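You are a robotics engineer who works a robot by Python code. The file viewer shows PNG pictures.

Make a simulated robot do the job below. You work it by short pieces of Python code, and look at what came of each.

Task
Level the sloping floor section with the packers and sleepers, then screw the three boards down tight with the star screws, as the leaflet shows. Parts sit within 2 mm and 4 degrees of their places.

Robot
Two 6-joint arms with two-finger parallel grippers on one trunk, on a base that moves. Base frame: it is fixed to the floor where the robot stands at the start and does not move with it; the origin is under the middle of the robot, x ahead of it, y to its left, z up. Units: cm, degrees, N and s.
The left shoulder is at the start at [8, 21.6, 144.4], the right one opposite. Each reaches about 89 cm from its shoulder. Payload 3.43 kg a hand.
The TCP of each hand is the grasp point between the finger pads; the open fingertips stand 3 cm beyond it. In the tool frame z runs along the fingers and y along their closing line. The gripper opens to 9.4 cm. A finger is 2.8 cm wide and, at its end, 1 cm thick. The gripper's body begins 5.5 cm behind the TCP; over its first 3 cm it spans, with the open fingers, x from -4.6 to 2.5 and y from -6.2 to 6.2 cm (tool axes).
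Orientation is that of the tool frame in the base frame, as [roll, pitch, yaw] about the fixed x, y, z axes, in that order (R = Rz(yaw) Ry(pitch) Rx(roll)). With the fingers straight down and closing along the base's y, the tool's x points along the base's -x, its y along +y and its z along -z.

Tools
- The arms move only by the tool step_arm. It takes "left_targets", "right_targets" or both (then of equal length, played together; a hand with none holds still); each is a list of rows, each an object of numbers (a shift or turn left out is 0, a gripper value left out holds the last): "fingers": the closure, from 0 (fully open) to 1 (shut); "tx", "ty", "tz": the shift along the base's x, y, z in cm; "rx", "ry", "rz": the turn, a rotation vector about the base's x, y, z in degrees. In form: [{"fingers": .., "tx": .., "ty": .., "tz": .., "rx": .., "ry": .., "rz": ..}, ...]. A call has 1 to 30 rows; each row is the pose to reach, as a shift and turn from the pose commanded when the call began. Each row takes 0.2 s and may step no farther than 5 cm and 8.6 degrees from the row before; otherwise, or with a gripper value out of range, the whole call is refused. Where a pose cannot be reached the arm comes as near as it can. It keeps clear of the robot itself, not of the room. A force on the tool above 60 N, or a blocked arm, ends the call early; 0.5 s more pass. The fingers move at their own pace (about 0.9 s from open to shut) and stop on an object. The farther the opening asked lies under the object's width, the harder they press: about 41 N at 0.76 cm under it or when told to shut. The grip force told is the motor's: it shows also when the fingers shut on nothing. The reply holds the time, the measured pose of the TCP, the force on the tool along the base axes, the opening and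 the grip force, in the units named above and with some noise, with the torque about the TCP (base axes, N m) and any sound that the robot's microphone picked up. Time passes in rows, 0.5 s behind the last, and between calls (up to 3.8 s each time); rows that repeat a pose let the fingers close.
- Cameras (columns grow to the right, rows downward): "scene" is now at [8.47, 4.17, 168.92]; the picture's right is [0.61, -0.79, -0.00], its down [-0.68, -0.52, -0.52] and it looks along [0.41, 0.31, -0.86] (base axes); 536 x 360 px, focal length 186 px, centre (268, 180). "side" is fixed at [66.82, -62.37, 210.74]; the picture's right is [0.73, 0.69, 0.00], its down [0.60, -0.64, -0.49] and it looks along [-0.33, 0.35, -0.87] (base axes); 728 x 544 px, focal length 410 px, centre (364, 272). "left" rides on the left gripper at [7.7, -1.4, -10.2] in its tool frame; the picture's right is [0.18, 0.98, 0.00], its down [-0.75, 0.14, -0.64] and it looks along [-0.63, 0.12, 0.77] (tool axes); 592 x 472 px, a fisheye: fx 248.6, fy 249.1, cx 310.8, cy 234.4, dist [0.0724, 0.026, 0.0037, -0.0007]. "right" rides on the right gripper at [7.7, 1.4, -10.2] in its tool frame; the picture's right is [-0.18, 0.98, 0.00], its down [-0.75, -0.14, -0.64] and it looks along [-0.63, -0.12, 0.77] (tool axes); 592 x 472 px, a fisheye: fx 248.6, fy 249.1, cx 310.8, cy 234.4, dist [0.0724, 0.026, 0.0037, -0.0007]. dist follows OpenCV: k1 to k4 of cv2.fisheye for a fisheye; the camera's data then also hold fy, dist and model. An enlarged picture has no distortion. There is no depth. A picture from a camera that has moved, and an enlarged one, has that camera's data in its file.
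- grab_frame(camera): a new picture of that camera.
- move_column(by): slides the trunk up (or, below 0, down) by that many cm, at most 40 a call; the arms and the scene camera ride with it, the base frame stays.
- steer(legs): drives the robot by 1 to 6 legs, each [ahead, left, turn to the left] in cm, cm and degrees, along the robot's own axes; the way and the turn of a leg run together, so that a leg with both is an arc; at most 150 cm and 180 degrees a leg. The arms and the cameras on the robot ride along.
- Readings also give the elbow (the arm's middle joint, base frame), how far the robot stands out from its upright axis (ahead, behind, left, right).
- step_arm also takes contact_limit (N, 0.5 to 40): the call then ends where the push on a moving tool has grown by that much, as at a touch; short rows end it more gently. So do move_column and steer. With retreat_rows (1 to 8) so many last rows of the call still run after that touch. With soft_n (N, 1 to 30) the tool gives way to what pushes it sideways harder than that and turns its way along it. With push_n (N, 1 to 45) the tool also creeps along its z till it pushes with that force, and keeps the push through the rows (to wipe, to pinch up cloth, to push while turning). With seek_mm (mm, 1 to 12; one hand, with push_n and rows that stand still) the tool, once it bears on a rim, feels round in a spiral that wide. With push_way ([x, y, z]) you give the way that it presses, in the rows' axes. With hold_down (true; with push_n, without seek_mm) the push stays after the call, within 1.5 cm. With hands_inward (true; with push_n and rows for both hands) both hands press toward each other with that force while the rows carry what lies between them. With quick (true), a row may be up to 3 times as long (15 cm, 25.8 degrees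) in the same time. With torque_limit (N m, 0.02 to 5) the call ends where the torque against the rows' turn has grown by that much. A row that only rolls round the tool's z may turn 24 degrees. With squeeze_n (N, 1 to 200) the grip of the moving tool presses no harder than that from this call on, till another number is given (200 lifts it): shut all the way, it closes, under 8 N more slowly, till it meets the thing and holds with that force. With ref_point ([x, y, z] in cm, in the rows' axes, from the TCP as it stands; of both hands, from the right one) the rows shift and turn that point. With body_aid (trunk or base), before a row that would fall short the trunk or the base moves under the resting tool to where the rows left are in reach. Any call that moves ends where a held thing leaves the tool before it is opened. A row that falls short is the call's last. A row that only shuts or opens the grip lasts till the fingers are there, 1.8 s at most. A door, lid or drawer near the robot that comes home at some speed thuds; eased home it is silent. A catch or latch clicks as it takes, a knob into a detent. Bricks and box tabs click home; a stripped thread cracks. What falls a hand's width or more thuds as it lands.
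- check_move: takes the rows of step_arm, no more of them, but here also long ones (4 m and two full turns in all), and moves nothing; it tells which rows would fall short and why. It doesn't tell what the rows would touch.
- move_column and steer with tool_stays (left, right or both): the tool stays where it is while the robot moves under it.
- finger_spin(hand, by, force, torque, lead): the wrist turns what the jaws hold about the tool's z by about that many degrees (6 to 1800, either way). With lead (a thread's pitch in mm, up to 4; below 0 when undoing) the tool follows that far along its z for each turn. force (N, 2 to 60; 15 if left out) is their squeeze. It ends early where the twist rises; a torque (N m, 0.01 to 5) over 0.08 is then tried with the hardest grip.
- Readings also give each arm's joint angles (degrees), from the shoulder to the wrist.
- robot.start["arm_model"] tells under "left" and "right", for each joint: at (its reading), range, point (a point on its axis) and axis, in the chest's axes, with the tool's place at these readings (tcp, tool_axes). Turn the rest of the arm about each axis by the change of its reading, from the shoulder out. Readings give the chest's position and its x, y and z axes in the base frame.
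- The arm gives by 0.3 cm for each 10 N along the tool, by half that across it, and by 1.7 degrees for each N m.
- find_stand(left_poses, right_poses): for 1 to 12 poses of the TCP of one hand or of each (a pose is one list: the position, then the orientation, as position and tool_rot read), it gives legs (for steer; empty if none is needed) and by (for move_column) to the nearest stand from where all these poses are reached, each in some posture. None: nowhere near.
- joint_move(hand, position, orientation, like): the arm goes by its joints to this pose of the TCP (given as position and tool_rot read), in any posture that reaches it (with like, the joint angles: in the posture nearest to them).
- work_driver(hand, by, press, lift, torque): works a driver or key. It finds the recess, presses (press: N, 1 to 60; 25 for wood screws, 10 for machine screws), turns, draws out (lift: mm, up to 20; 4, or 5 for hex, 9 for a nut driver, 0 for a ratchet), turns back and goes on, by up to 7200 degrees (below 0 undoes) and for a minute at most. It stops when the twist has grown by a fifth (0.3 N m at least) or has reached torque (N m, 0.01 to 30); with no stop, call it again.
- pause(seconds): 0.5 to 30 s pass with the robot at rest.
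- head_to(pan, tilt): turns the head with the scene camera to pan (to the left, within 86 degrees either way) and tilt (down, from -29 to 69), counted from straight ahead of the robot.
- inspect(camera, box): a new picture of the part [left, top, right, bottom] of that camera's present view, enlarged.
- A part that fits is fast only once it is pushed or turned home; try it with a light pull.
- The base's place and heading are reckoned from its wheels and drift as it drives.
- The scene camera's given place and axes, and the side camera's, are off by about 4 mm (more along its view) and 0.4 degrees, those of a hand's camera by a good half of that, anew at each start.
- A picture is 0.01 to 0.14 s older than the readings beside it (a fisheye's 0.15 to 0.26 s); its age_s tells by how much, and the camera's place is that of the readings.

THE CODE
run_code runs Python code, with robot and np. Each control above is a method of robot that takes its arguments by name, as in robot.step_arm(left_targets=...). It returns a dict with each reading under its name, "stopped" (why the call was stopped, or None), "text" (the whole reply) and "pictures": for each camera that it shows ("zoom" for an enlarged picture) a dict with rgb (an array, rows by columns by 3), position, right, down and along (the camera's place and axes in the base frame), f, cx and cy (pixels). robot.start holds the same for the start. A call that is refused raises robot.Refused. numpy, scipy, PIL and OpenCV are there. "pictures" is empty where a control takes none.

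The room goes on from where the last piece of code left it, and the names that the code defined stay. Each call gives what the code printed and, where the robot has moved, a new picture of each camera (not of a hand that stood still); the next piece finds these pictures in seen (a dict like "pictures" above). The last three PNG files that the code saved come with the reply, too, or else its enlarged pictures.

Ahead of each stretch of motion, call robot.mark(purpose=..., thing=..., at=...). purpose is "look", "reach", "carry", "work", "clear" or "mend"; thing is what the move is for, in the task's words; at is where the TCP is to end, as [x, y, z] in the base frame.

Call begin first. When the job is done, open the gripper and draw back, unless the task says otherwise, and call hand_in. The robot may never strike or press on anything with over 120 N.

Request:
begin()

```text
The code runs in /workdir/runs/start0.
clock: 0.0
left_position: [45.51, 43.43, 100.0]
left_tool_rot: [180.0, 0.0, 180.0]
left_ft_force: [-0.3, -0.7, -0.1]
left_ft_torque: [-0.01, -0.01, -0.01]
left_grip_width: 9.39
left_grip_force: 0.1
left_joint angles: [30.2, 15.3, 0.0, 99.8, 0.0, -115.1, -30.2]
left_elbow: [19.51, 28.09, 110.29]
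right_position: [56.71, -38.24, 99.91]
right_tool_rot: [-179.9, 0.0, 180.0]
right_ft_force: [0.1, 0.0, 1.2]
right_ft_torque: [0.01, 0.0, 0.0]
right_grip_width: 9.39
right_grip_force: 0.1
right_joint angles: [19.0, 27.6, 0.0, 80.8, 0.0, -108.4, -19.0]
right_elbow: [27.02, -28.15, 114.2]
trunk travel left (down, up): [-77.5, 6.5]
robot x, y, heading: [0.21, -0.2, -0.1]
stands out: [61.5, 33.2, 49.6, 44.5]
chest position: [0.13, 0.02, 144.3]
chest axes: [[1.0, 0.0, -0.0002], [0.0, 1.0, 0.0], [0.0002, 0.0, 1.0]]
head pan, tilt: [37.6, 59.0]
at 0 s; pictures: scene, right, left, side
```

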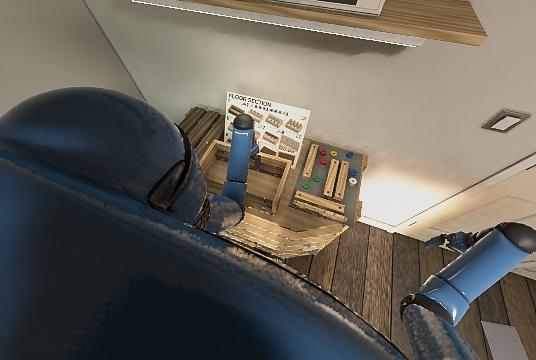

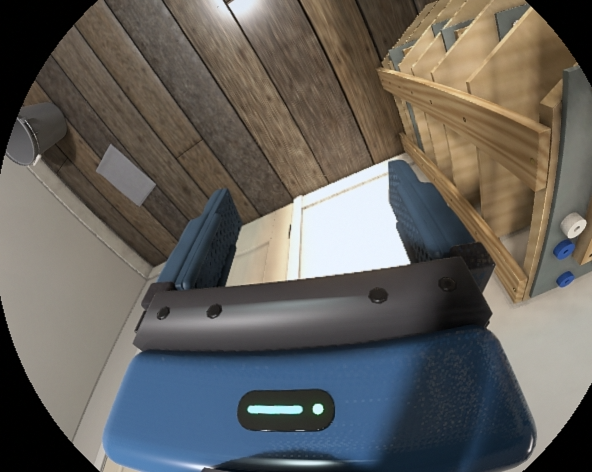

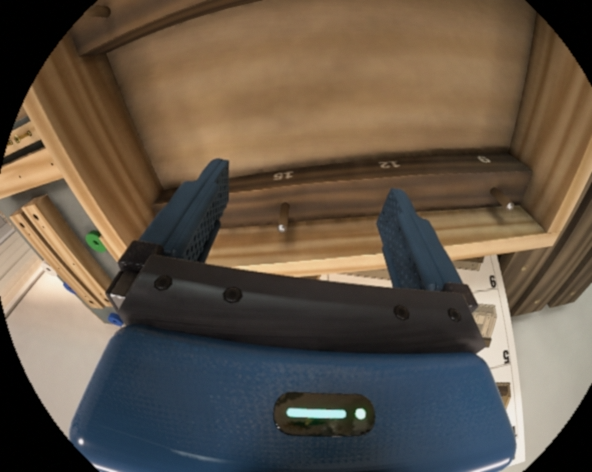

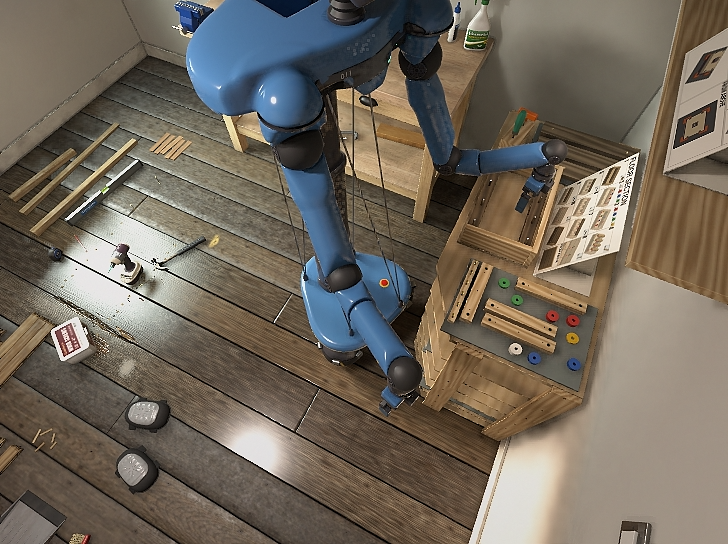

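```python
from PIL import Image
import cv2, json
print({k:(v if k not in('pictures','text') else None) for k,v in robot.start.items()})
def sv(p,name,scale=1):
    im=Image.fromarray(p['rgb'])
    if scale!=1: im=im.resize((int(im.width*scale),int(im.height*scale)),Image.LANCZOS)
    im.save(name)
r=robot.inspect(camera='scene',box=[215,85,315,175]); sv(r['pictures']['zoom'],'a.png'); print(r['text'])
r=robot.inspect(camera='side',box=[525,145,645,285]); sv(r['pictures']['zoom'],'b.png')
r=robot.inspect(camera='side',box=[430,245,610,405]); sv(r['pictures']['zoom'],'c.png')
print({k:v for k,v in r['pictures']['zoom'].items() if k!='rgb'}, r['pictures']['zoom']['rgb'].shape)
```

```text
{'stopped': None, 'text': None, 'clock': 0.0, 'left_position': [45.51, 43.43, 100.0], 'left_tool_rot': [180.0, 0.0, 180.0], 'left_ft_force': [-0.3, -0.7, -0.1], 'left_ft_torque': [-0.01, -0.01, -0.01], 'left_grip_width': 9.39, 'left_grip_force': 0.1, 'left_joint angles': [30.2, 15.3, 0.0, 99.8, 0.0, -115.1, -30.2], 'left_elbow': [19.51, 28.09, 110.29], 'right_position': [56.71, -38.24, 99.91], 'right_tool_rot': [-179.9, 0.0, 180.0], 'right_ft_force': [0.1, 0.0, 1.2], 'right_ft_torque': [0.01, 0.0, 0.0], 'right_grip_width': 9.39, 'right_grip_force': 0.1, 'right_joint angles': [19.0, 27.6, 0.0, 80.8, 0.0, -108.4, -19.0], 'right_elbow': [27.02, -28.15, 114.2], 'trunk travel left (down, up)': [-77.5, 6.5], 'robot x, y, heading': [0.21, -0.2, -0.1], 'stands out': [61.5, 33.2, 49.6, 44.5], 'chest position': [0.13, 0.02, 144.3], 'chest axes': [[1.0, 0.0, -0.0002], [0.0, 1.0, 0.0], [0.0002, 0.0, 1.0]], 'head pan, tilt': [37.6, 59.0], 'pictures': None, 'arm_model': {'left': {'at': [30.21, 15.33, 0.0, 99.76, 0.0, -115.09, -30.21], 'range': [[-107.0, 107.0], [-66.0, 124.0], [0.0, 0.0], [2.0, 147.0],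 [-164.0, 164.0], [-115.0, 115.0], [-172.0, 172.0]], 'point': [[7.96, 21.56, 10.21], [7.97, 21.56, 0.02], [10.45, 23.01, -10.46], [19.34, 28.18, -33.95], [28.65, 33.6, -32.99], [45.55, 43.44, -23.83], [45.55, 43.44, -30.83]], 'axis': [[-0.0002, 0.0, 1.0], [0.5032, -0.8642, 0.0001], [0.0, 0.0, 0.0], [0.5032, -0.8642, 0.0001], [-0.7826, -0.4557, -0.4242], [0.5032, -0.8642, 0.0001], [-0.0002, 0.0, 1.0]], 'slides': [False, False, False, False, False, False, False], 'tcp': [45.55, 43.44, -44.33], 'tool_axes': [[-1.0, -0.0001, -0.0002], [-0.0001, 1.0, 0.0], [0.0002, 0.0, -1.0]]}, 'right': {'at': [18.95, 27.64, 0.0, 80.8, 0.0, -108.44, -18.95], 'range': [[-107.0, 107.0], [-66.0, 124.0], [0.0, 0.0], [2.0, 147.0], [-164.0, 164.0], [-115.0, 115.0], [-172.0, 172.0]], 'point': [[7.96, -21.56, 10.21], [7.97, -21.56, 0.02], [12.74, -23.2, -9.61], [26.97, -28.09, -30.36], [37.2, -31.6, -30.66], [56.57, -38.25, -23.83], [56.57, -38.25, -30.83]], 'axis': [[0.0002, 0.0, -1.0], [-0.3248, -0.9458, -0.0001], [0.0, 0.0, 0.0], [-0.3248, -0.9458, -0.0001], [0.8972, -0.3081, 0.3164], [-0.3248, -0.9458, 0.0], [0.0002, 0.0, -1.0]], 'slides': [False, False, False, False, False, False, False], 'tcp': [56.58, -38.25, -44.33], 'tool_axes': [[-1.0, 0.0, -0.0002], [0.0, 1.0, 0.0], [0.0002, 0.0, -1.0]]}}}
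4.00 times; it has an f, cx and cy of its own
{'position': array([ 66.82, -62.37, 210.74]), 'right': array([0.7274, 0.6862, 0.    ]), 'down': array([ 0.5996, -0.6357, -0.4861]), 'along': array([-0.3336,  0.3536, -0.8739]), 'f': 1393.8, 'cx': -166.4, 'cy': 91.8, 'age_s': 0.026} (544, 728, 3)
at 0 s; pictures: a.png, b.png, c.png
```

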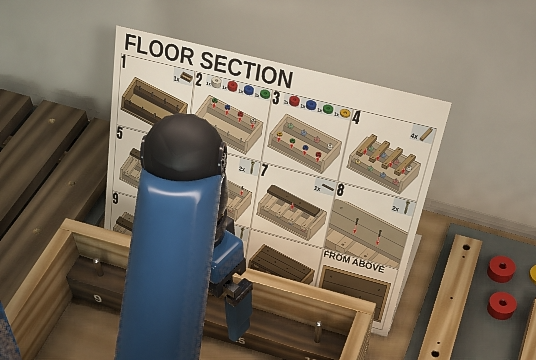

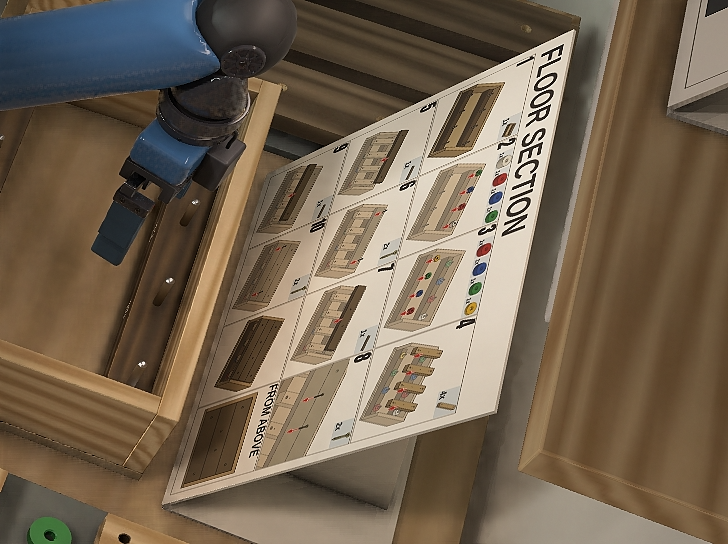

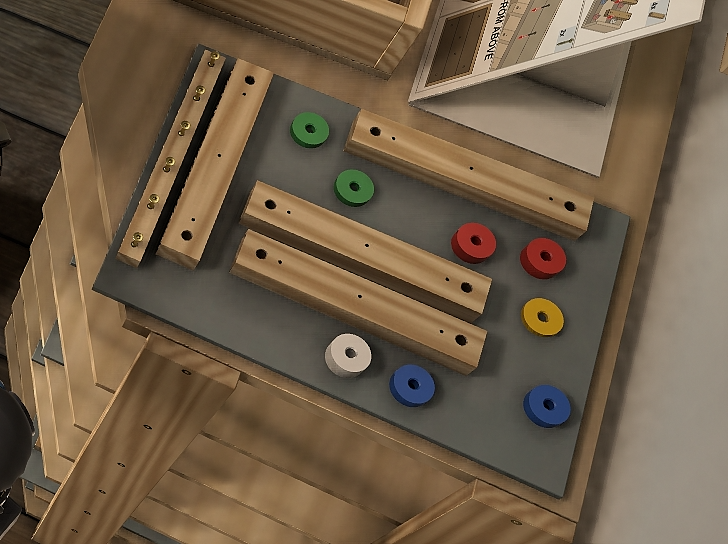

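```python
def zoom(cam,box):
    return robot.inspect(camera=cam,box=box)['pictures']['zoom']
def proj(p,P):
    d=np.asarray(P,float)-p['position']
    z=d@p['along']
    return np.stack([p['cx']+p['f']*(d@p['right'])/z,p['cy']+p['f']*(d@p['down'])/z],-1)
def ray(p,u,v):
    d=p['along']+p['right']*(u-p['cx'])/p['f']+p['down']*(v-p['cy'])/p['f']
    return d/np.linalg.norm(d)
def onz(p,u,v,z):
    d=ray(p,u,v); t=(z-p['position'][2])/d[2]; return p['position']+t*d
def tri(obs):
    A=np.zeros((3,3));b=np.zeros(3)
    for p,u,v in obs:
        d=ray(p,u,v);M=np.eye(3)-np.outer(d,d);A+=M;b+=M@p['position']
    X=np.linalg.solve(A,b)
    return X,[float(np.linalg.norm(np.cross(X-p['position'],ray(p,u,v)))) for p,u,v in obs]
# mosaic at 6x
def mosaic(cam,box,k=6):
    W,H={'side':(728,544),'scene':(536,360),'left':(592,472),'right':(592,472)}[cam]
    w,h=W//k,H//k
    l,t,r_,b=box
    base=robot.start['pictures'][cam] if False else None
    tiles=[]
    y=t
    while y<b:
        x=l
        while x<r_:
            x0=min(x,W-w);y0=min(y,H-h)
            tiles.append((x0,y0,zoom(cam,[x0,y0,x0+w,y0+h])))
            x+=w-2
        y+=h-2
    z0=tiles[0][2]
    f0={'side':410,'scene':186}[cam]
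    s=z0['f']/f0
    out=np.zeros((int((b-t)*s),int((r_-l)*s),3),np.uint8)
    cx={'side':364,'scene':268}[cam];cy={'side':272,'scene':180}[cam]
    P=dict(z0);P['cx']=(cx-l)*s;P['cy']=(cy-t)*s
    for x0,y0,z in tiles:
        M=np.array([[P['f']/z['f'],0,P['cx']-z['cx']*P['f']/z['f']],[0,P['f']/z['f'],P['cy']-z['cy']*P['f']/z['f']]])
        wv=cv2.warpAffine(z['rgb'],M,(out.shape[1],out.shape[0]),flags=cv2.INTER_CUBIC)
        m=cv2.warpAffine(np.ones(z['rgb'].shape[:2],np.uint8),M,(out.shape[1],out.shape[0]),flags=cv2.INTER_NEAREST)
        m=cv2.erode(m,np.ones((3,3)))>0
        out[m]=wv[m]
    P['rgb']=out
    return P
L1=mosaic('side',[528,148,645,282])
print(L1['rgb'].shape,L1['f'])
im=L1['rgb']
# leaflet corners in the earlier 3.89x view
s=L1['f']/410
z=zoom('side',[525,145,645,285]); print(z['f'],z['cx'],z['cy'])
c=np.array([[573,31],[497,412],[163,505],[270,175]],float)
c2=np.stack([(c[:,0]-z['cx'])/z['f']*L1['f']+L1['cx'],(c[:,1]-z['cy'])/z['f']*L1['f']+L1['cy']],1)
Hm=cv2.getPerspectiveTransform(c2.astype(np.float32),np.float32([[20,20],[1420,20],[1420,1120],[20,1120]]))
w=cv2.warpPerspective(im,Hm,(1440,1140),flags=cv2.INTER_CUBIC)
Image.fromarray(w).save('a.png')
L2=mosaic('scene',[220,88,315,172]); sv(L2,'b.png',2)
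```

```text
(806, 703, 3) 2466.5
1592.9 -494.7 493.5
at 0 s; pictures: a.png, b.png
```

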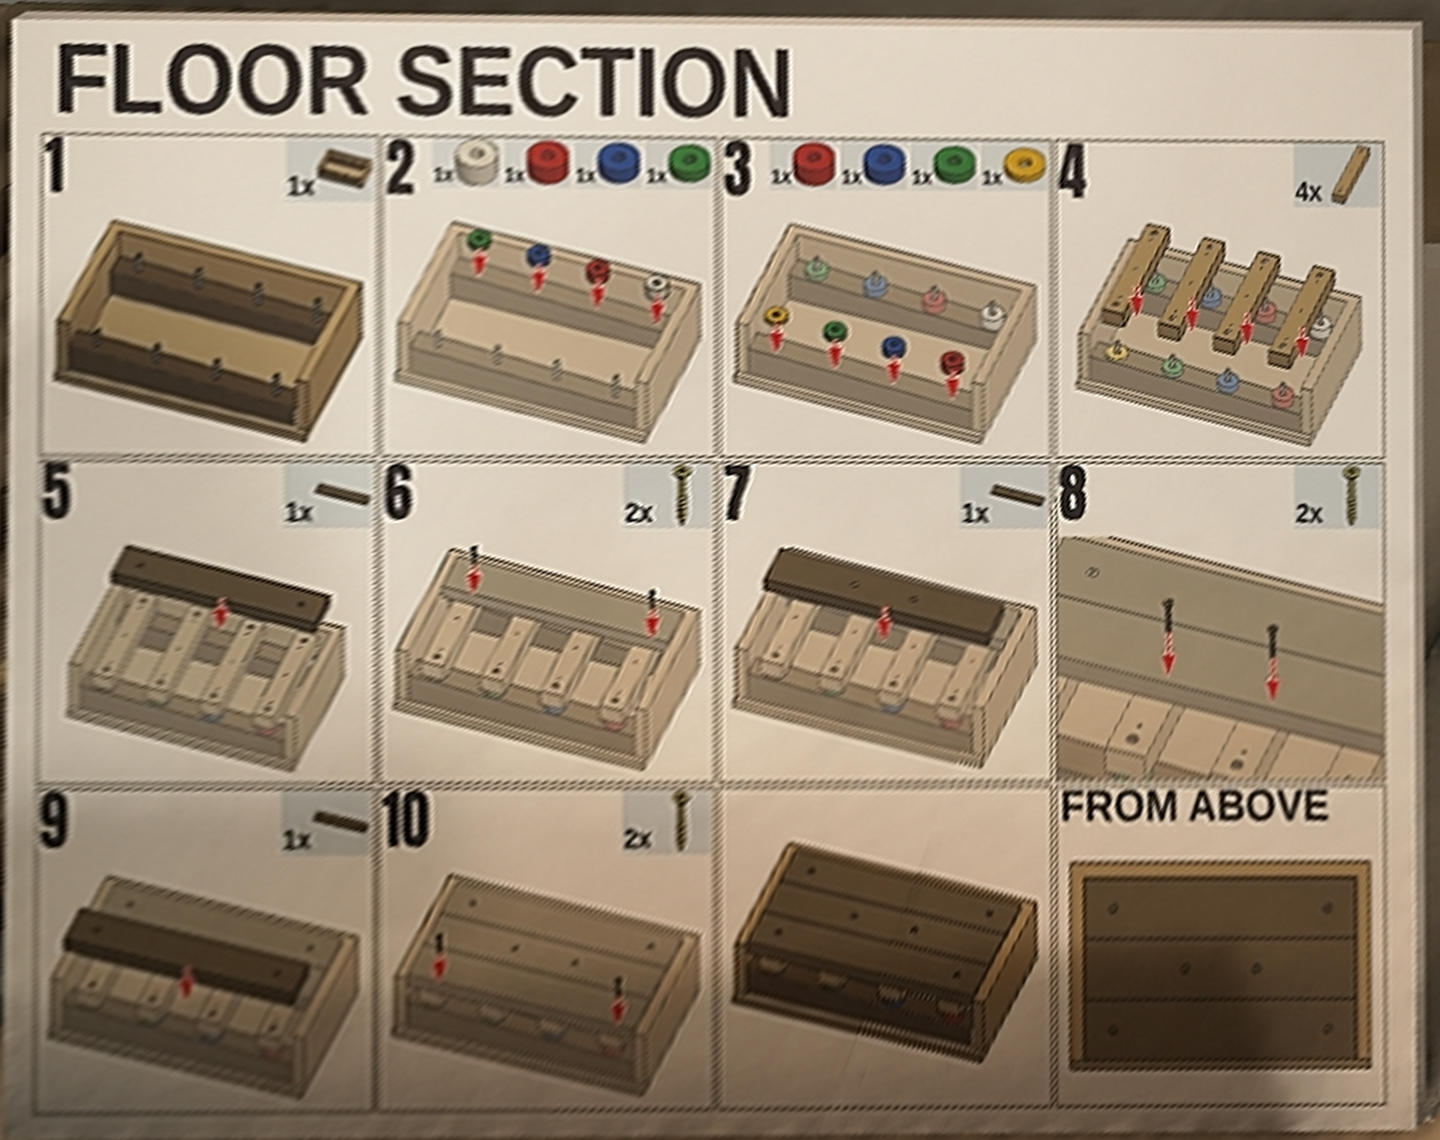

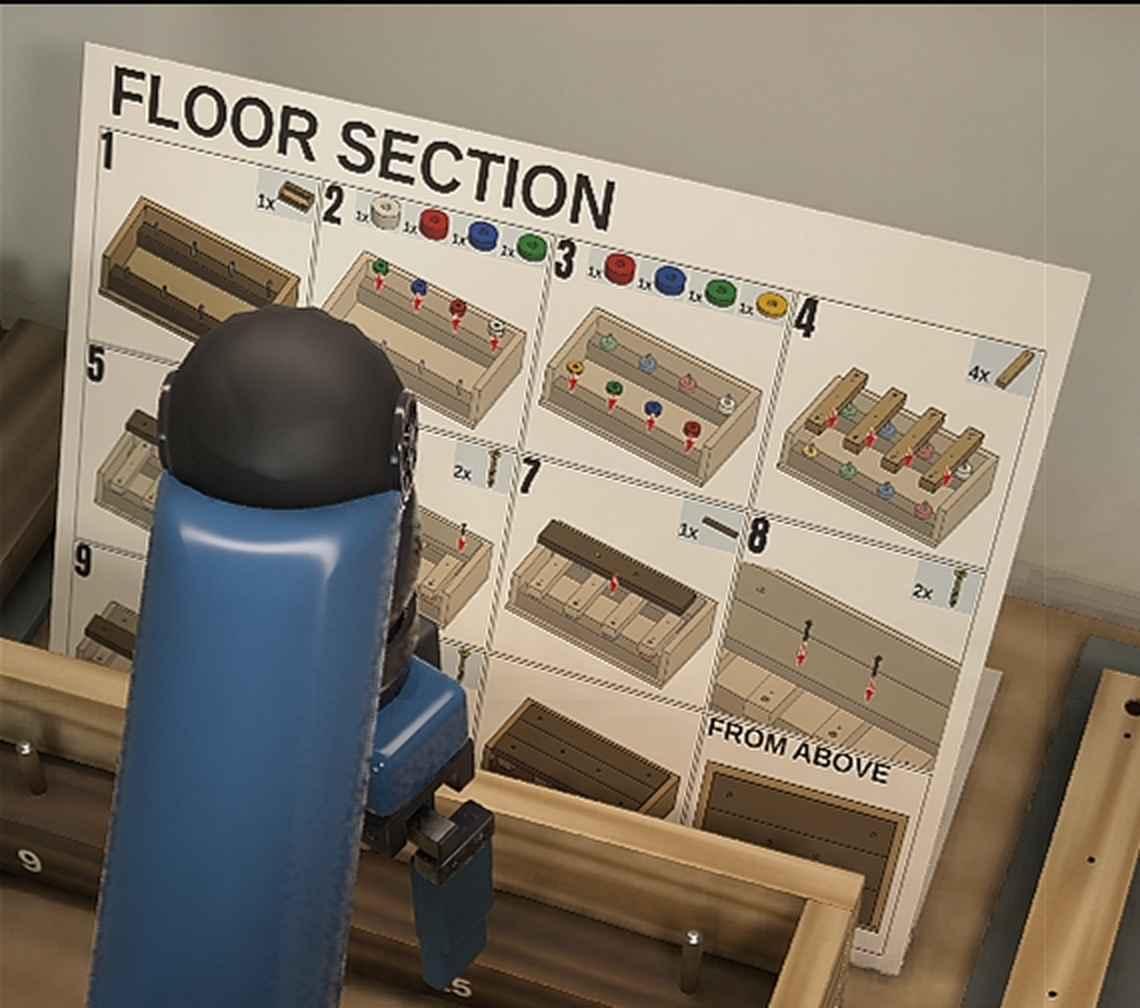

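```python
S1=mosaic('side',[440,100,645,290]); sv(S1,'a.png')
S2=mosaic('scene',[165,95,375,245]); sv(S2,'b.png')
S3=mosaic('side',[435,250,605,400]); sv(S3,'c.png')
print(S1['rgb'].shape,S2['rgb'].shape,S3['rgb'].shape)
```

```text
(1143, 1233, 3) (901, 1261, 3) (902, 1022, 3)
at 0 s; pictures: a.png, b.png, c.png
```

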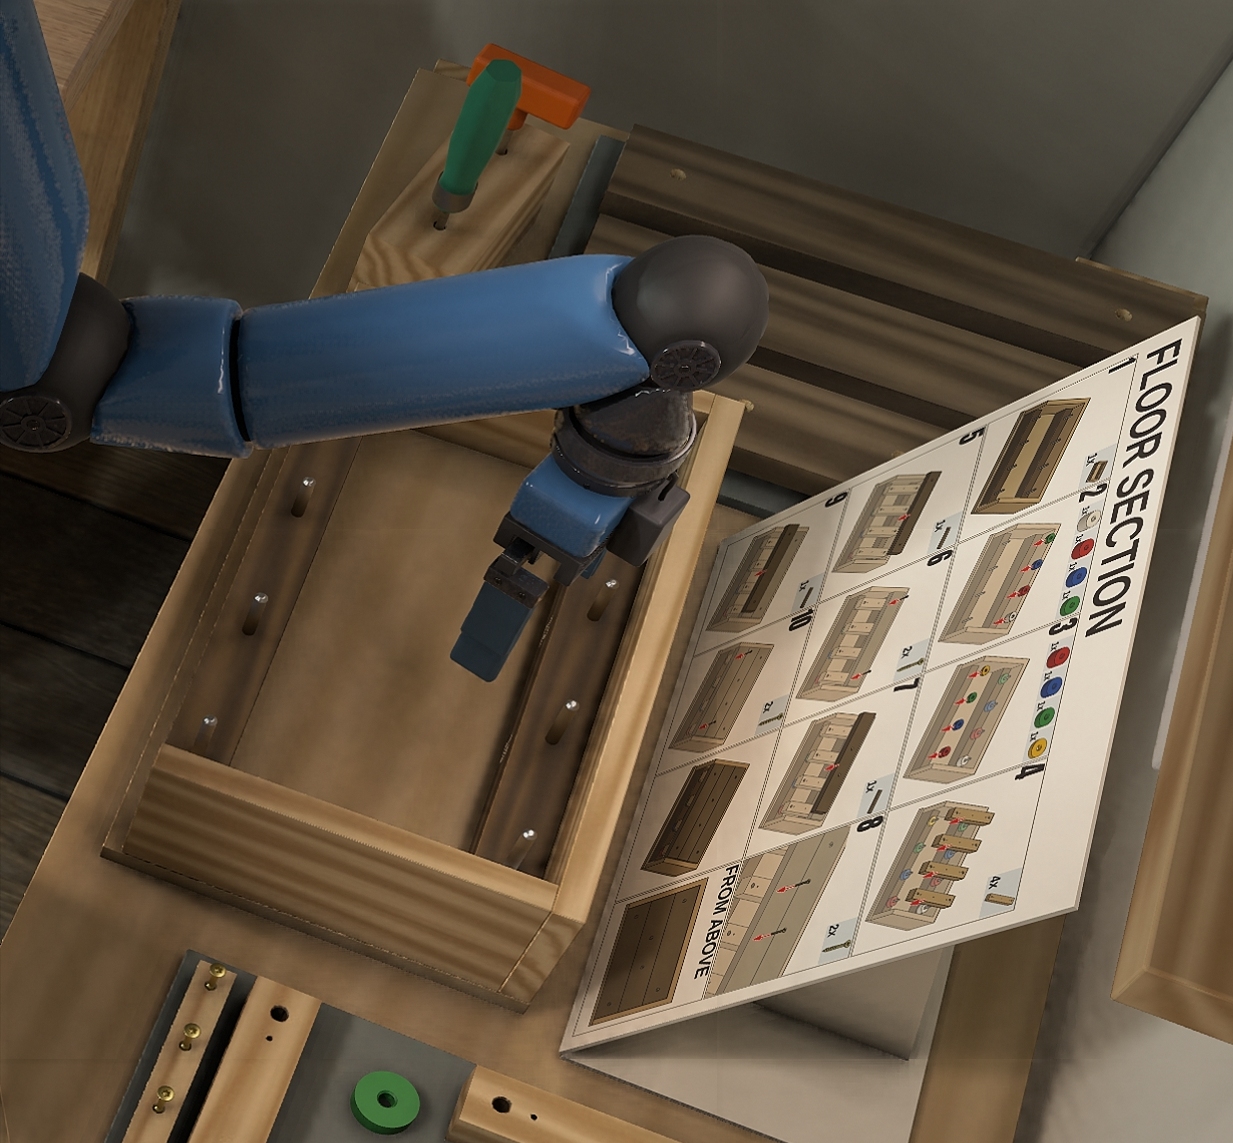

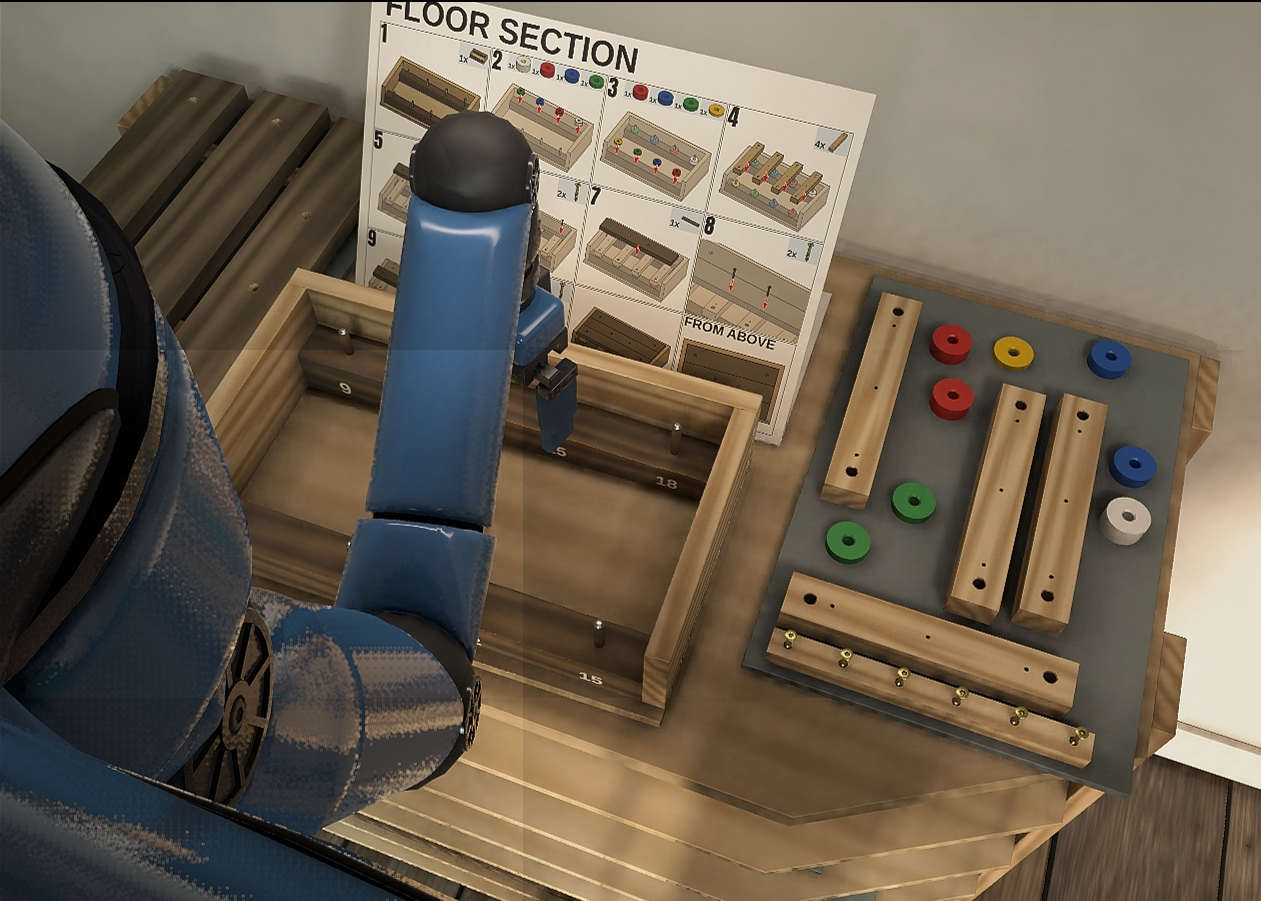

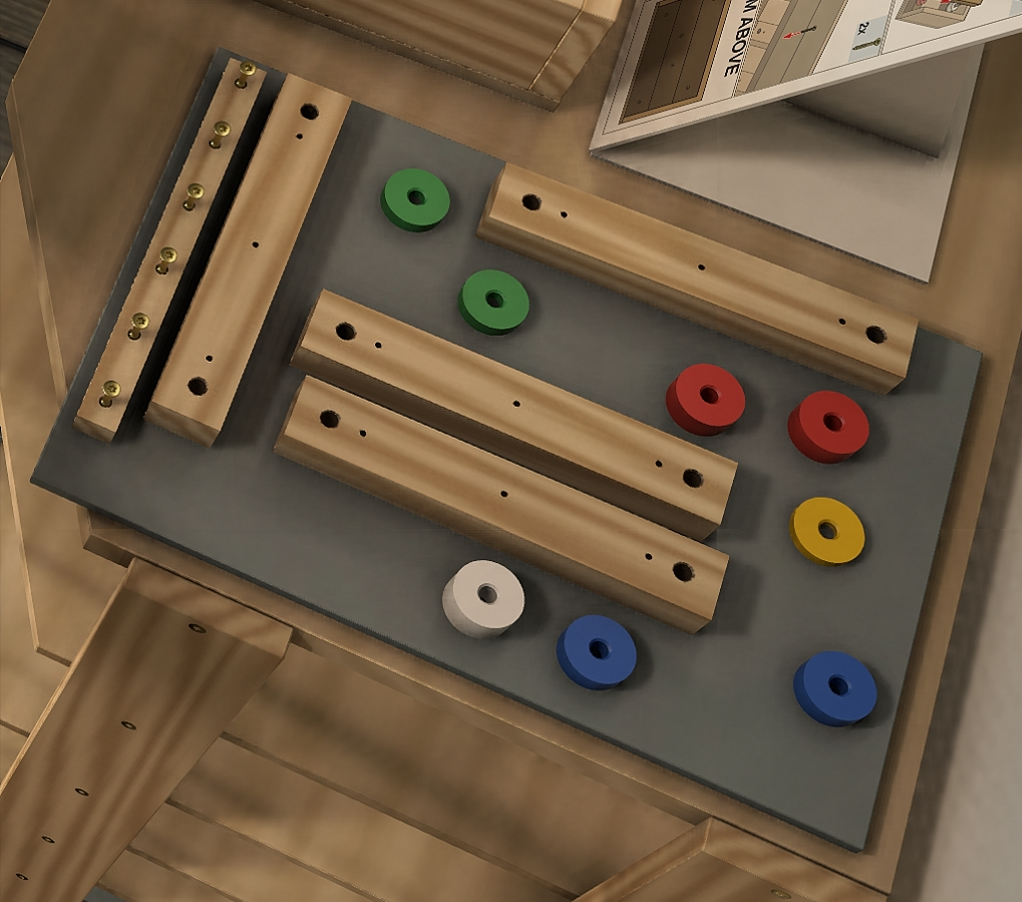

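```python
np.set_printoptions(precision=2,suppress=True,linewidth=150)
pts={
'green1':((848,540),(416,197)),
'green2':((914,501),(494,299)),
'red1':((953,395),(708,394)),
'red2':((952,341),(833,421)),
'yellow':((1014,352),(828,529)),
'blue1':((1135,464),(598,649)),
'blue2':((1111,357),(838,684)),
'white':((1129,516),(486,594)),
'A1':((851,471),(531,202)),'A2':((898,311),(876,334)),
'B1':((979,583),(345,331)),'B2':((1020,405),(692,478)),
'C1':((1047,596),(330,419)),'C2':((1083,415),(682,571)),
'D1':((810,598),(309,111)),'D2':((1050,677),(197,386)),
's1':((790,636),(247,68)),'s2':((846,655),(222,129)),'s3':((903,674),(196,191)),'s4':((962,693),(169,255)),'s5':((1021,714),(141,321)),'s6':((1082,735),(112,388)),
'trayc1':((743,665),(219,48)),'trayc2':((1131,795),(30,481)),'trayc3':((874,277),(982,352)),'trayc4':((1192,353),(864,850)),
}
for k,(a,b) in pts.items():
    X,e=tri([(S2,*a),(S3,*b)]); print(k,X,np.round(e,2))
pts2={'pinB4':((677,426),(529,834)),'pinF4':((599,624),(209,721)),'wall_BR':((762,396),(586,922)),'wall_BL':((297,268),(745,402)),'base_FR':((662,725),(101,855)),
'wallFRin':((644,654),(163,744)),'brd1hole':((192,99),(1124,315))}
for k,(a,b) in pts2.items():
    X,e=tri([(S2,*a),(S1,*b)]); print(k,X,np.round(e,2))
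sv(zoom('side',[490,100,550,150]),'a.png')
```

```text
green1 [57.1  17.25 87.03] [0.12 0.12]
green2 [63.83 14.78 87.11] [0.14 0.14]
red1 [75.38 17.52 87.75] [0.1 0.1]
red2 [81.04 20.73 87.64] [0.17 0.17]
yellow [84.04 15.6  86.9 ] [0.14 0.14]
blue1 [78.65  1.35 87.51] [0.15 0.15]
blue2 [88.5   8.13 87.47] [0.17 0.17]
white [72.83 -0.44 88.19] [0.14 0.14]
A1 [62.09 20.34 88.68] [0.09 0.09]
A2 [80.1  26.22 88.74] [0.08 0.08]
B1 [59.05  6.53 88.87] [0.14 0.14]
B2 [77.19 12.1  88.76] [0.1 0.1]
C1 [61.39  1.69 88.84] [0.2 0.2]
C2 [79.46  7.18 88.91] [0.11 0.11]
D1 [49.68 16.6  88.73] [0.13 0.13]
D2 [55.13 -1.64 88.93] [0.18 0.18]
s1 [45.56 15.96 89.53] [0.17 0.17]
s2 [46.87 11.7  89.54] [0.2 0.2]
s3 [48.15  7.44 89.62] [0.23 0.23]
s4 [49.45  3.13 89.77] [0.23 0.23]
s5 [50.7  -1.13 89.76] [0.28 0.28]
s6 [51.92 -5.41 89.89] [0.32 0.32]
trayc1 [42.87 18.16 85.96] [0.27 0.27]
trayc2 [ 51.66 -10.92  86.34] [0.17 0.17]
trayc3 [85.16 31.23 85.85] [0.19 0.19]
trayc4 [93.93  2.15 86.83] [0.1 0.1]
pinB4 [53.92 33.09 93.46] [0.07 0.07]
pinF4 [35.91 27.17 93.28] [0.1 0.1]
wall_BR [59.54 28.68 95.31] [0.13 0.13]
wall_BL [46.28 69.32 94.88] [0.05 0.05]
base_FR [34.96 20.35 85.54] [0.2 0.2]
wallFRin [35.4  22.65 95.05] [0.13 0.13]
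brd1hole [ 59.77 101.55  88.43] [0.21 0.21]
at 0 s; pictures: a.png
```

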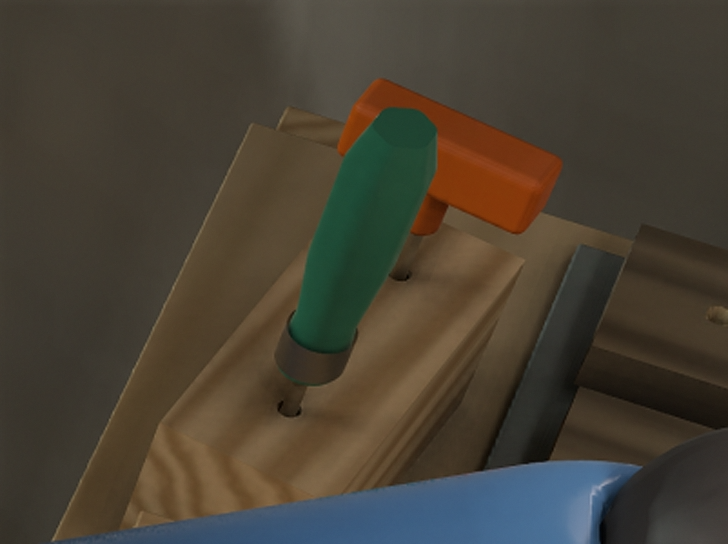

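```python
S4=mosaic('side',[290,220,510,445]); sv(S4,'a.png')
S5=mosaic('scene',[195,190,375,310]); sv(S5,'b.png')
side0=robot.grab_frame(camera='side')['pictures']['side']
# ortho at table height
def ortho(p,z,x0,x1,y0,y1,s=10,th=0):
    c,s_=np.cos(np.radians(th)),np.sin(np.radians(th))
    U,V=np.meshgrid(np.arange(x1,x0,-1/s),np.arange(y1,y0,-1/s),indexing='ij')
    P=np.stack([U*c-V*s_,U*s_+V*c,np.full_like(U,z)],-1)
    q=proj(p,P).astype(np.float32)
    return cv2.remap(p['rgb'],q[...,0],q[...,1],cv2.INTER_CUBIC)
def grid(im,x0,x1,y0,y1,s,step=10):
    im=im.copy()
    for u in np.arange(np.ceil(x0/step)*step,x1+1e-6,step):
        r=int(round((x1-u)*s)); cv2.line(im,(0,r),(im.shape[1],r),(0,255,255),1); cv2.putText(im,'%g'%u,(2,r-2),0,0.45,(255,255,0),1)
    for v in np.arange(np.ceil(y0/step)*step,y1+1e-6,step):
        c=int(round((y1-v)*s)); cv2.line(im,(c,0),(c,im.shape[0]),(0,255,255),1); cv2.putText(im,'%g'%v,(c+2,12),0,0.45,(255,255,0),1)
    return im
SS=mosaic('side',[400,90,660,420])
Image.fromarray(grid(ortho(SS,85.3,20,110,-40,95,9,18),20,110,-40,95,9)).save('c.png')
```

```text
at 0 s; pictures: a.png, b.png, c.png
```

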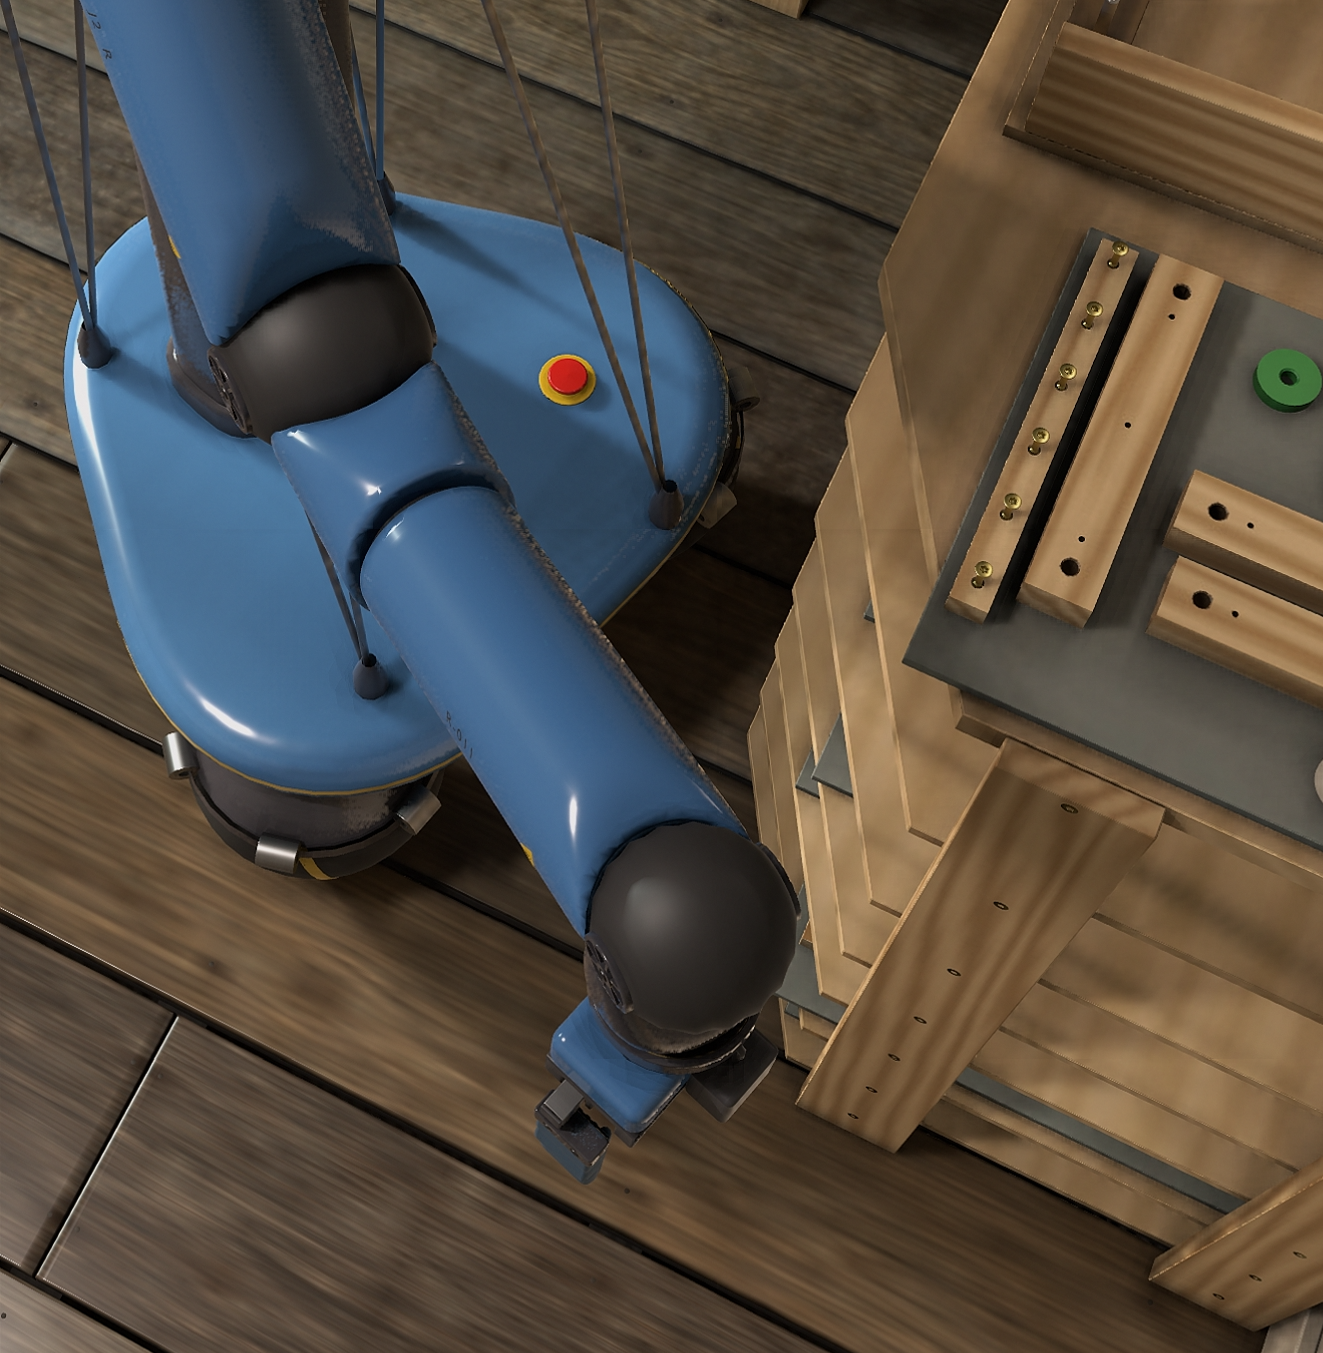

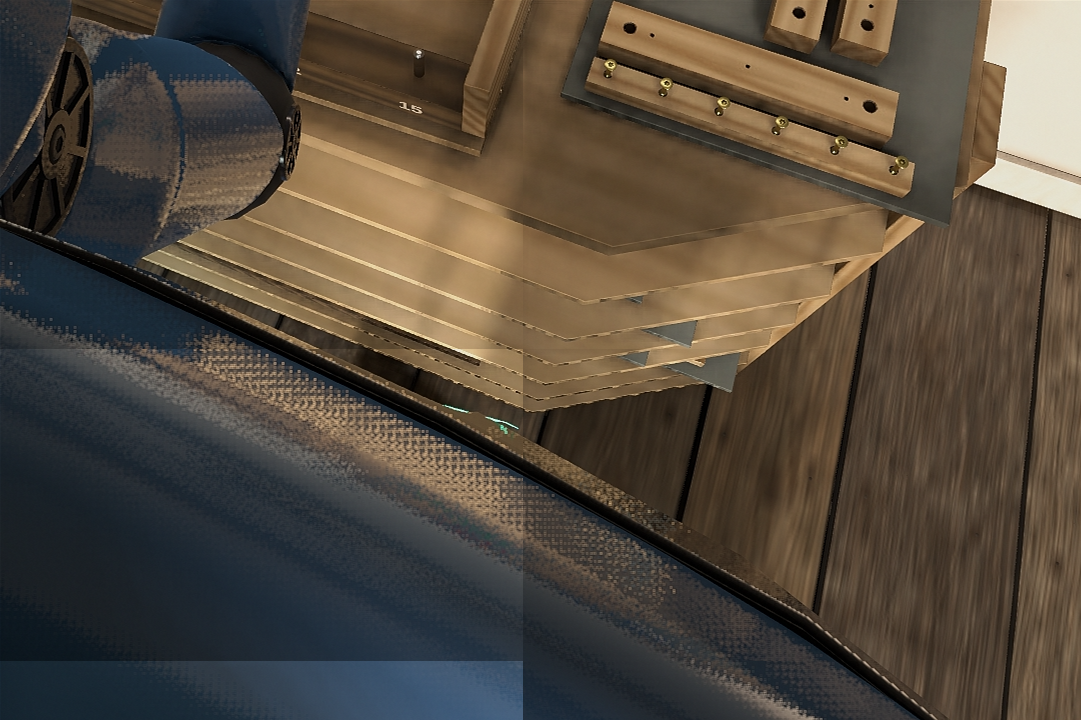

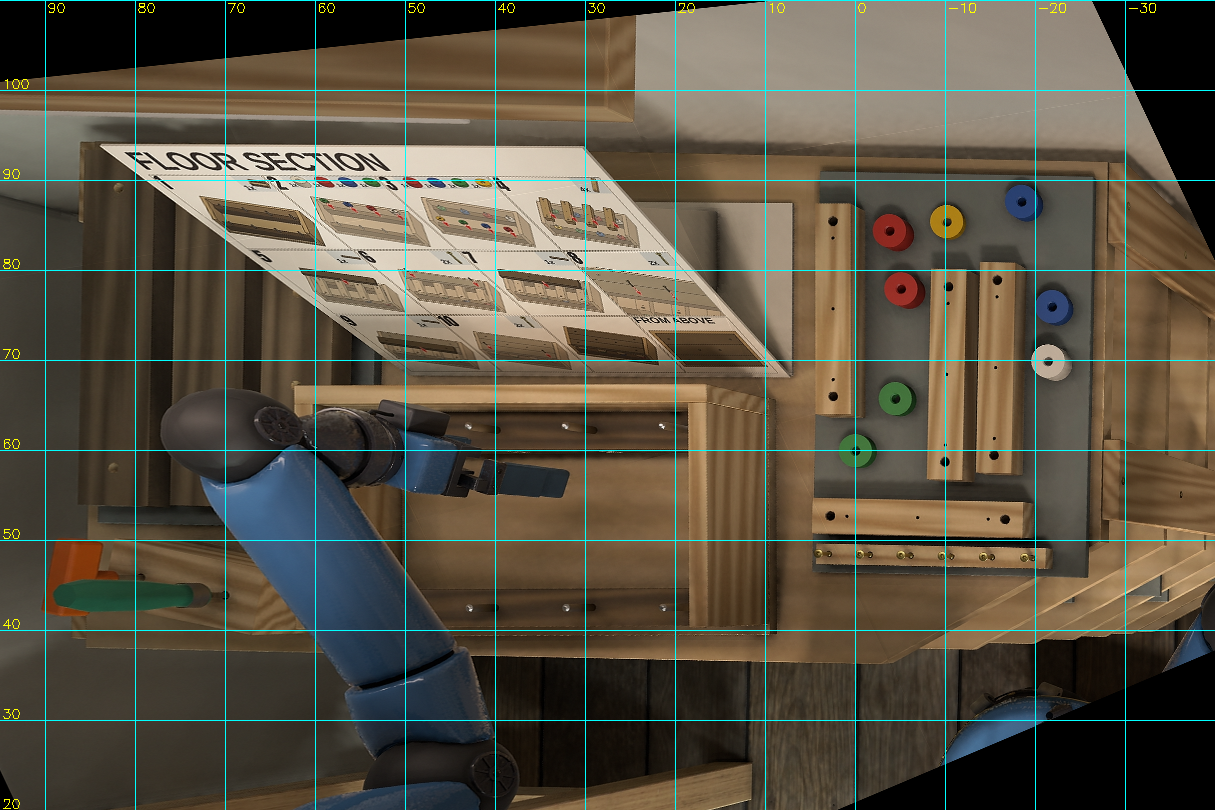

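```python
S6=mosaic('side',[200,0,540,270]); sv(S6,'a.png',0.6)
S7=mosaic('side',[150,0,660,450])
Image.fromarray(grid(ortho(S7,0,-80,100,-60,160,5,18),-80,100,-60,160,5,20)).save('b.png')
S8=mosaic('scene',[100,0,536,120]); sv(S8,'c.png',0.5)
def W(P,th=18):
    c,s=np.cos(np.radians(th)),np.sin(np.radians(th)); P=np.asarray(P,float)
    return np.array([P[0]*c+P[1]*s,-P[0]*s+P[1]*c,P[2]])
def B(P,th=18): return W(P,-th)
scene0=robot.start['pictures']['scene']
X,e=tri([(scene0,486,37),(S1,1142,968)]);print(X,W(X),e)
X,e=tri([(scene0,480,45),(S1,1113,997)]);print(X,W(X),e)
X,e=tri([(S2,876,94),(S1,1077,908)]);print('leaflet top R',X,W(X),e)
X,e=tri([(L2,43,21),(S1,1199,317)]);print('leaflet top L',X,W(X),e)
```

```text
[ 75.47  -4.61 150.01] [ 70.35 -27.71 150.01] [0.15991553482630247, 0.1599155348262902]
[ 75.51  -4.73 148.52] [ 70.35 -27.83 148.52] [0.13451483510785064, 0.13451483510784176]
leaflet top R [ 77.05  32.09 112.12] [ 83.19   6.71 112.12] [0.0009893363673577978, 0.0009893363673699313]
leaflet top L [ 64.18  72.75 111.86] [ 83.52  49.36 111.86] [0.12340192709851372, 0.12340192709848032]
at 0 s; pictures: a.png, b.png, c.png
```

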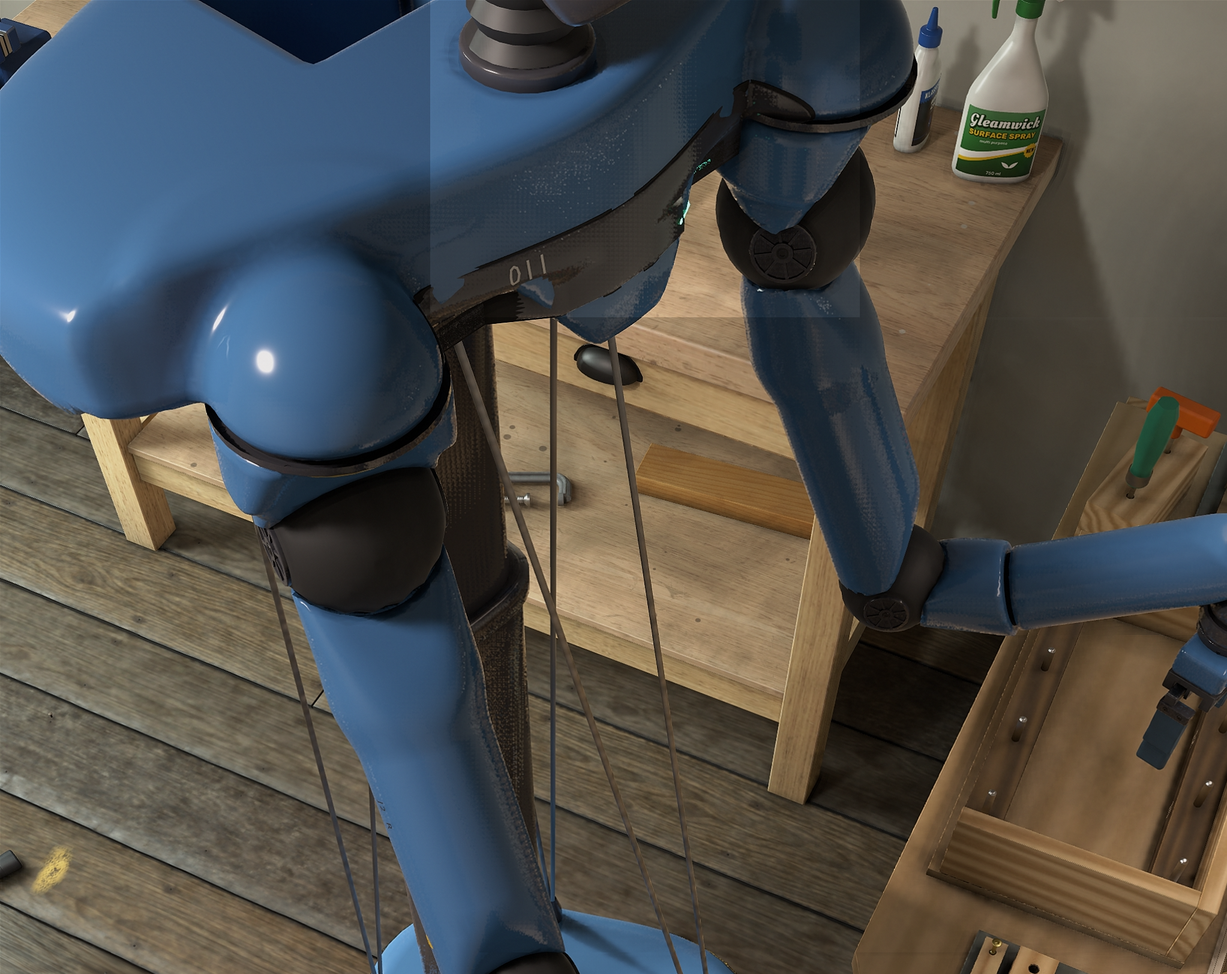

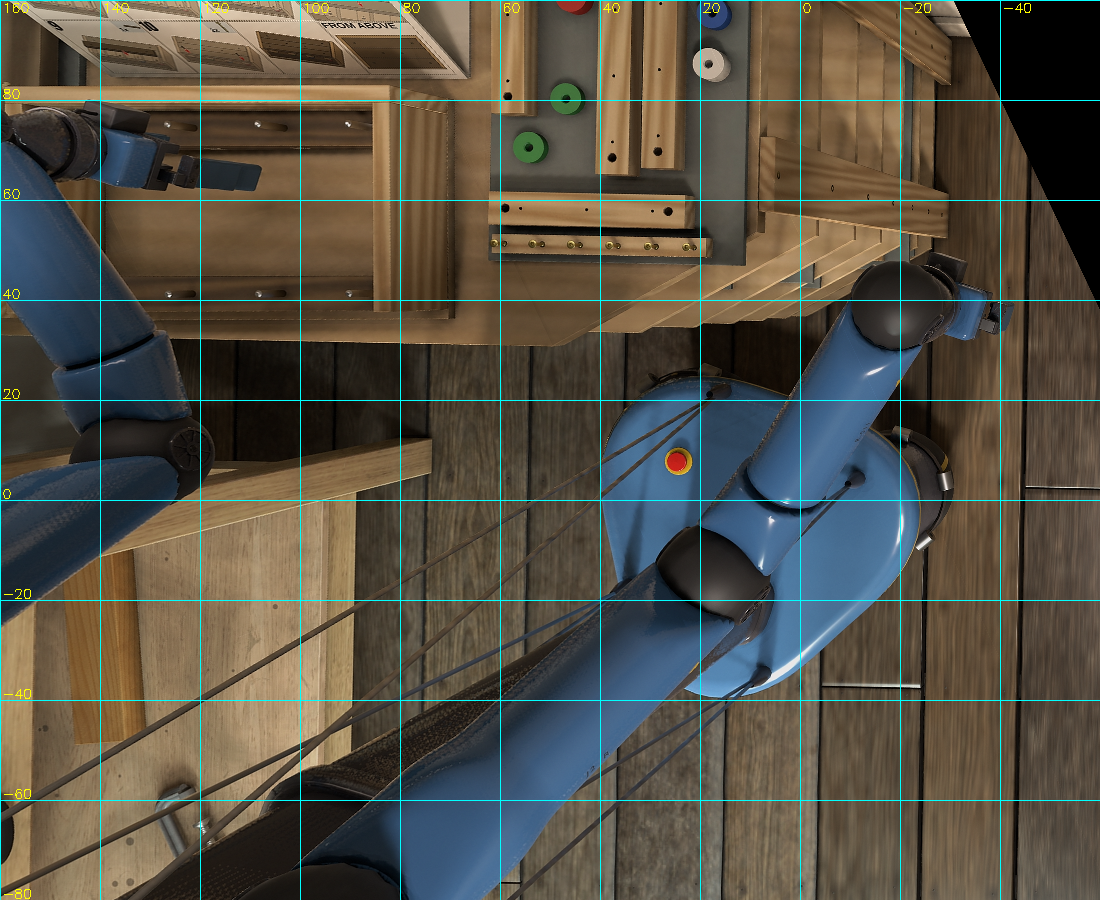

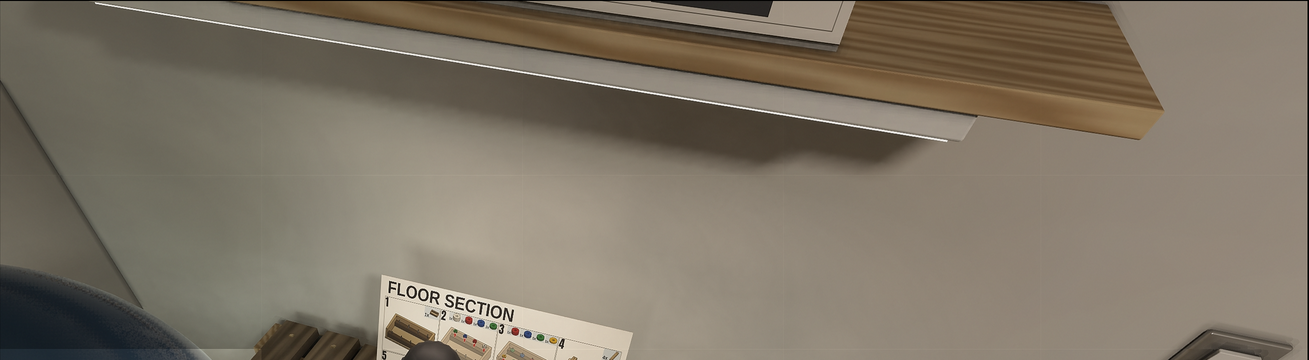

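```python
zl=zoom('left',[100,140,260,300]); sv(zl,'a.png')
zr=zoom('right',[360,140,520,300]); sv(zr,'b.png')
print({k:v for k,v in zl.items() if k!='rgb'}); print({k:v for k,v in zr.items() if k!='rgb'})
print({k:v for k,v in robot.start['pictures']['left'].items() if k!='rgb'})
z3=zoom('scene',[410,205,490,265]); sv(z3,'c.png',1.5)
```

```text
{'position': array([ 37.9 ,  42.06, 110.27]), 'right': array([-0.18,  0.98,  0.  ]), 'down': array([0.75, 0.14, 0.64]), 'along': array([ 0.63,  0.12, -0.77]), 'f': 680.5, 'cx': 732.7, 'cy': 348.2, 'age_s': 0.192}
{'position': array([ 48.85, -36.92, 110.18]), 'right': array([0.18, 0.98, 0.  ]), 'down': array([ 0.75, -0.14,  0.64]), 'along': array([ 0.63, -0.12, -0.77]), 'f': 684.2, 'cx': -137.0, 'cy': 348.3, 'age_s': 0.199}
{'position': array([ 37.9 ,  42.06, 110.27]), 'right': array([-0.18,  0.98,  0.  ]), 'down': array([0.75, 0.14, 0.64]), 'along': array([ 0.63,  0.12, -0.77]), 'f': 248.6, 'cx': 310.8, 'cy': 234.4, 'fy': 249.1, 'dist': array([ 0.07,  0.03,  0.  , -0.  ]), 'model': 'fisheye', 'age_s': 0.192}
at 0 s; pictures: a.png, b.png, c.png
```

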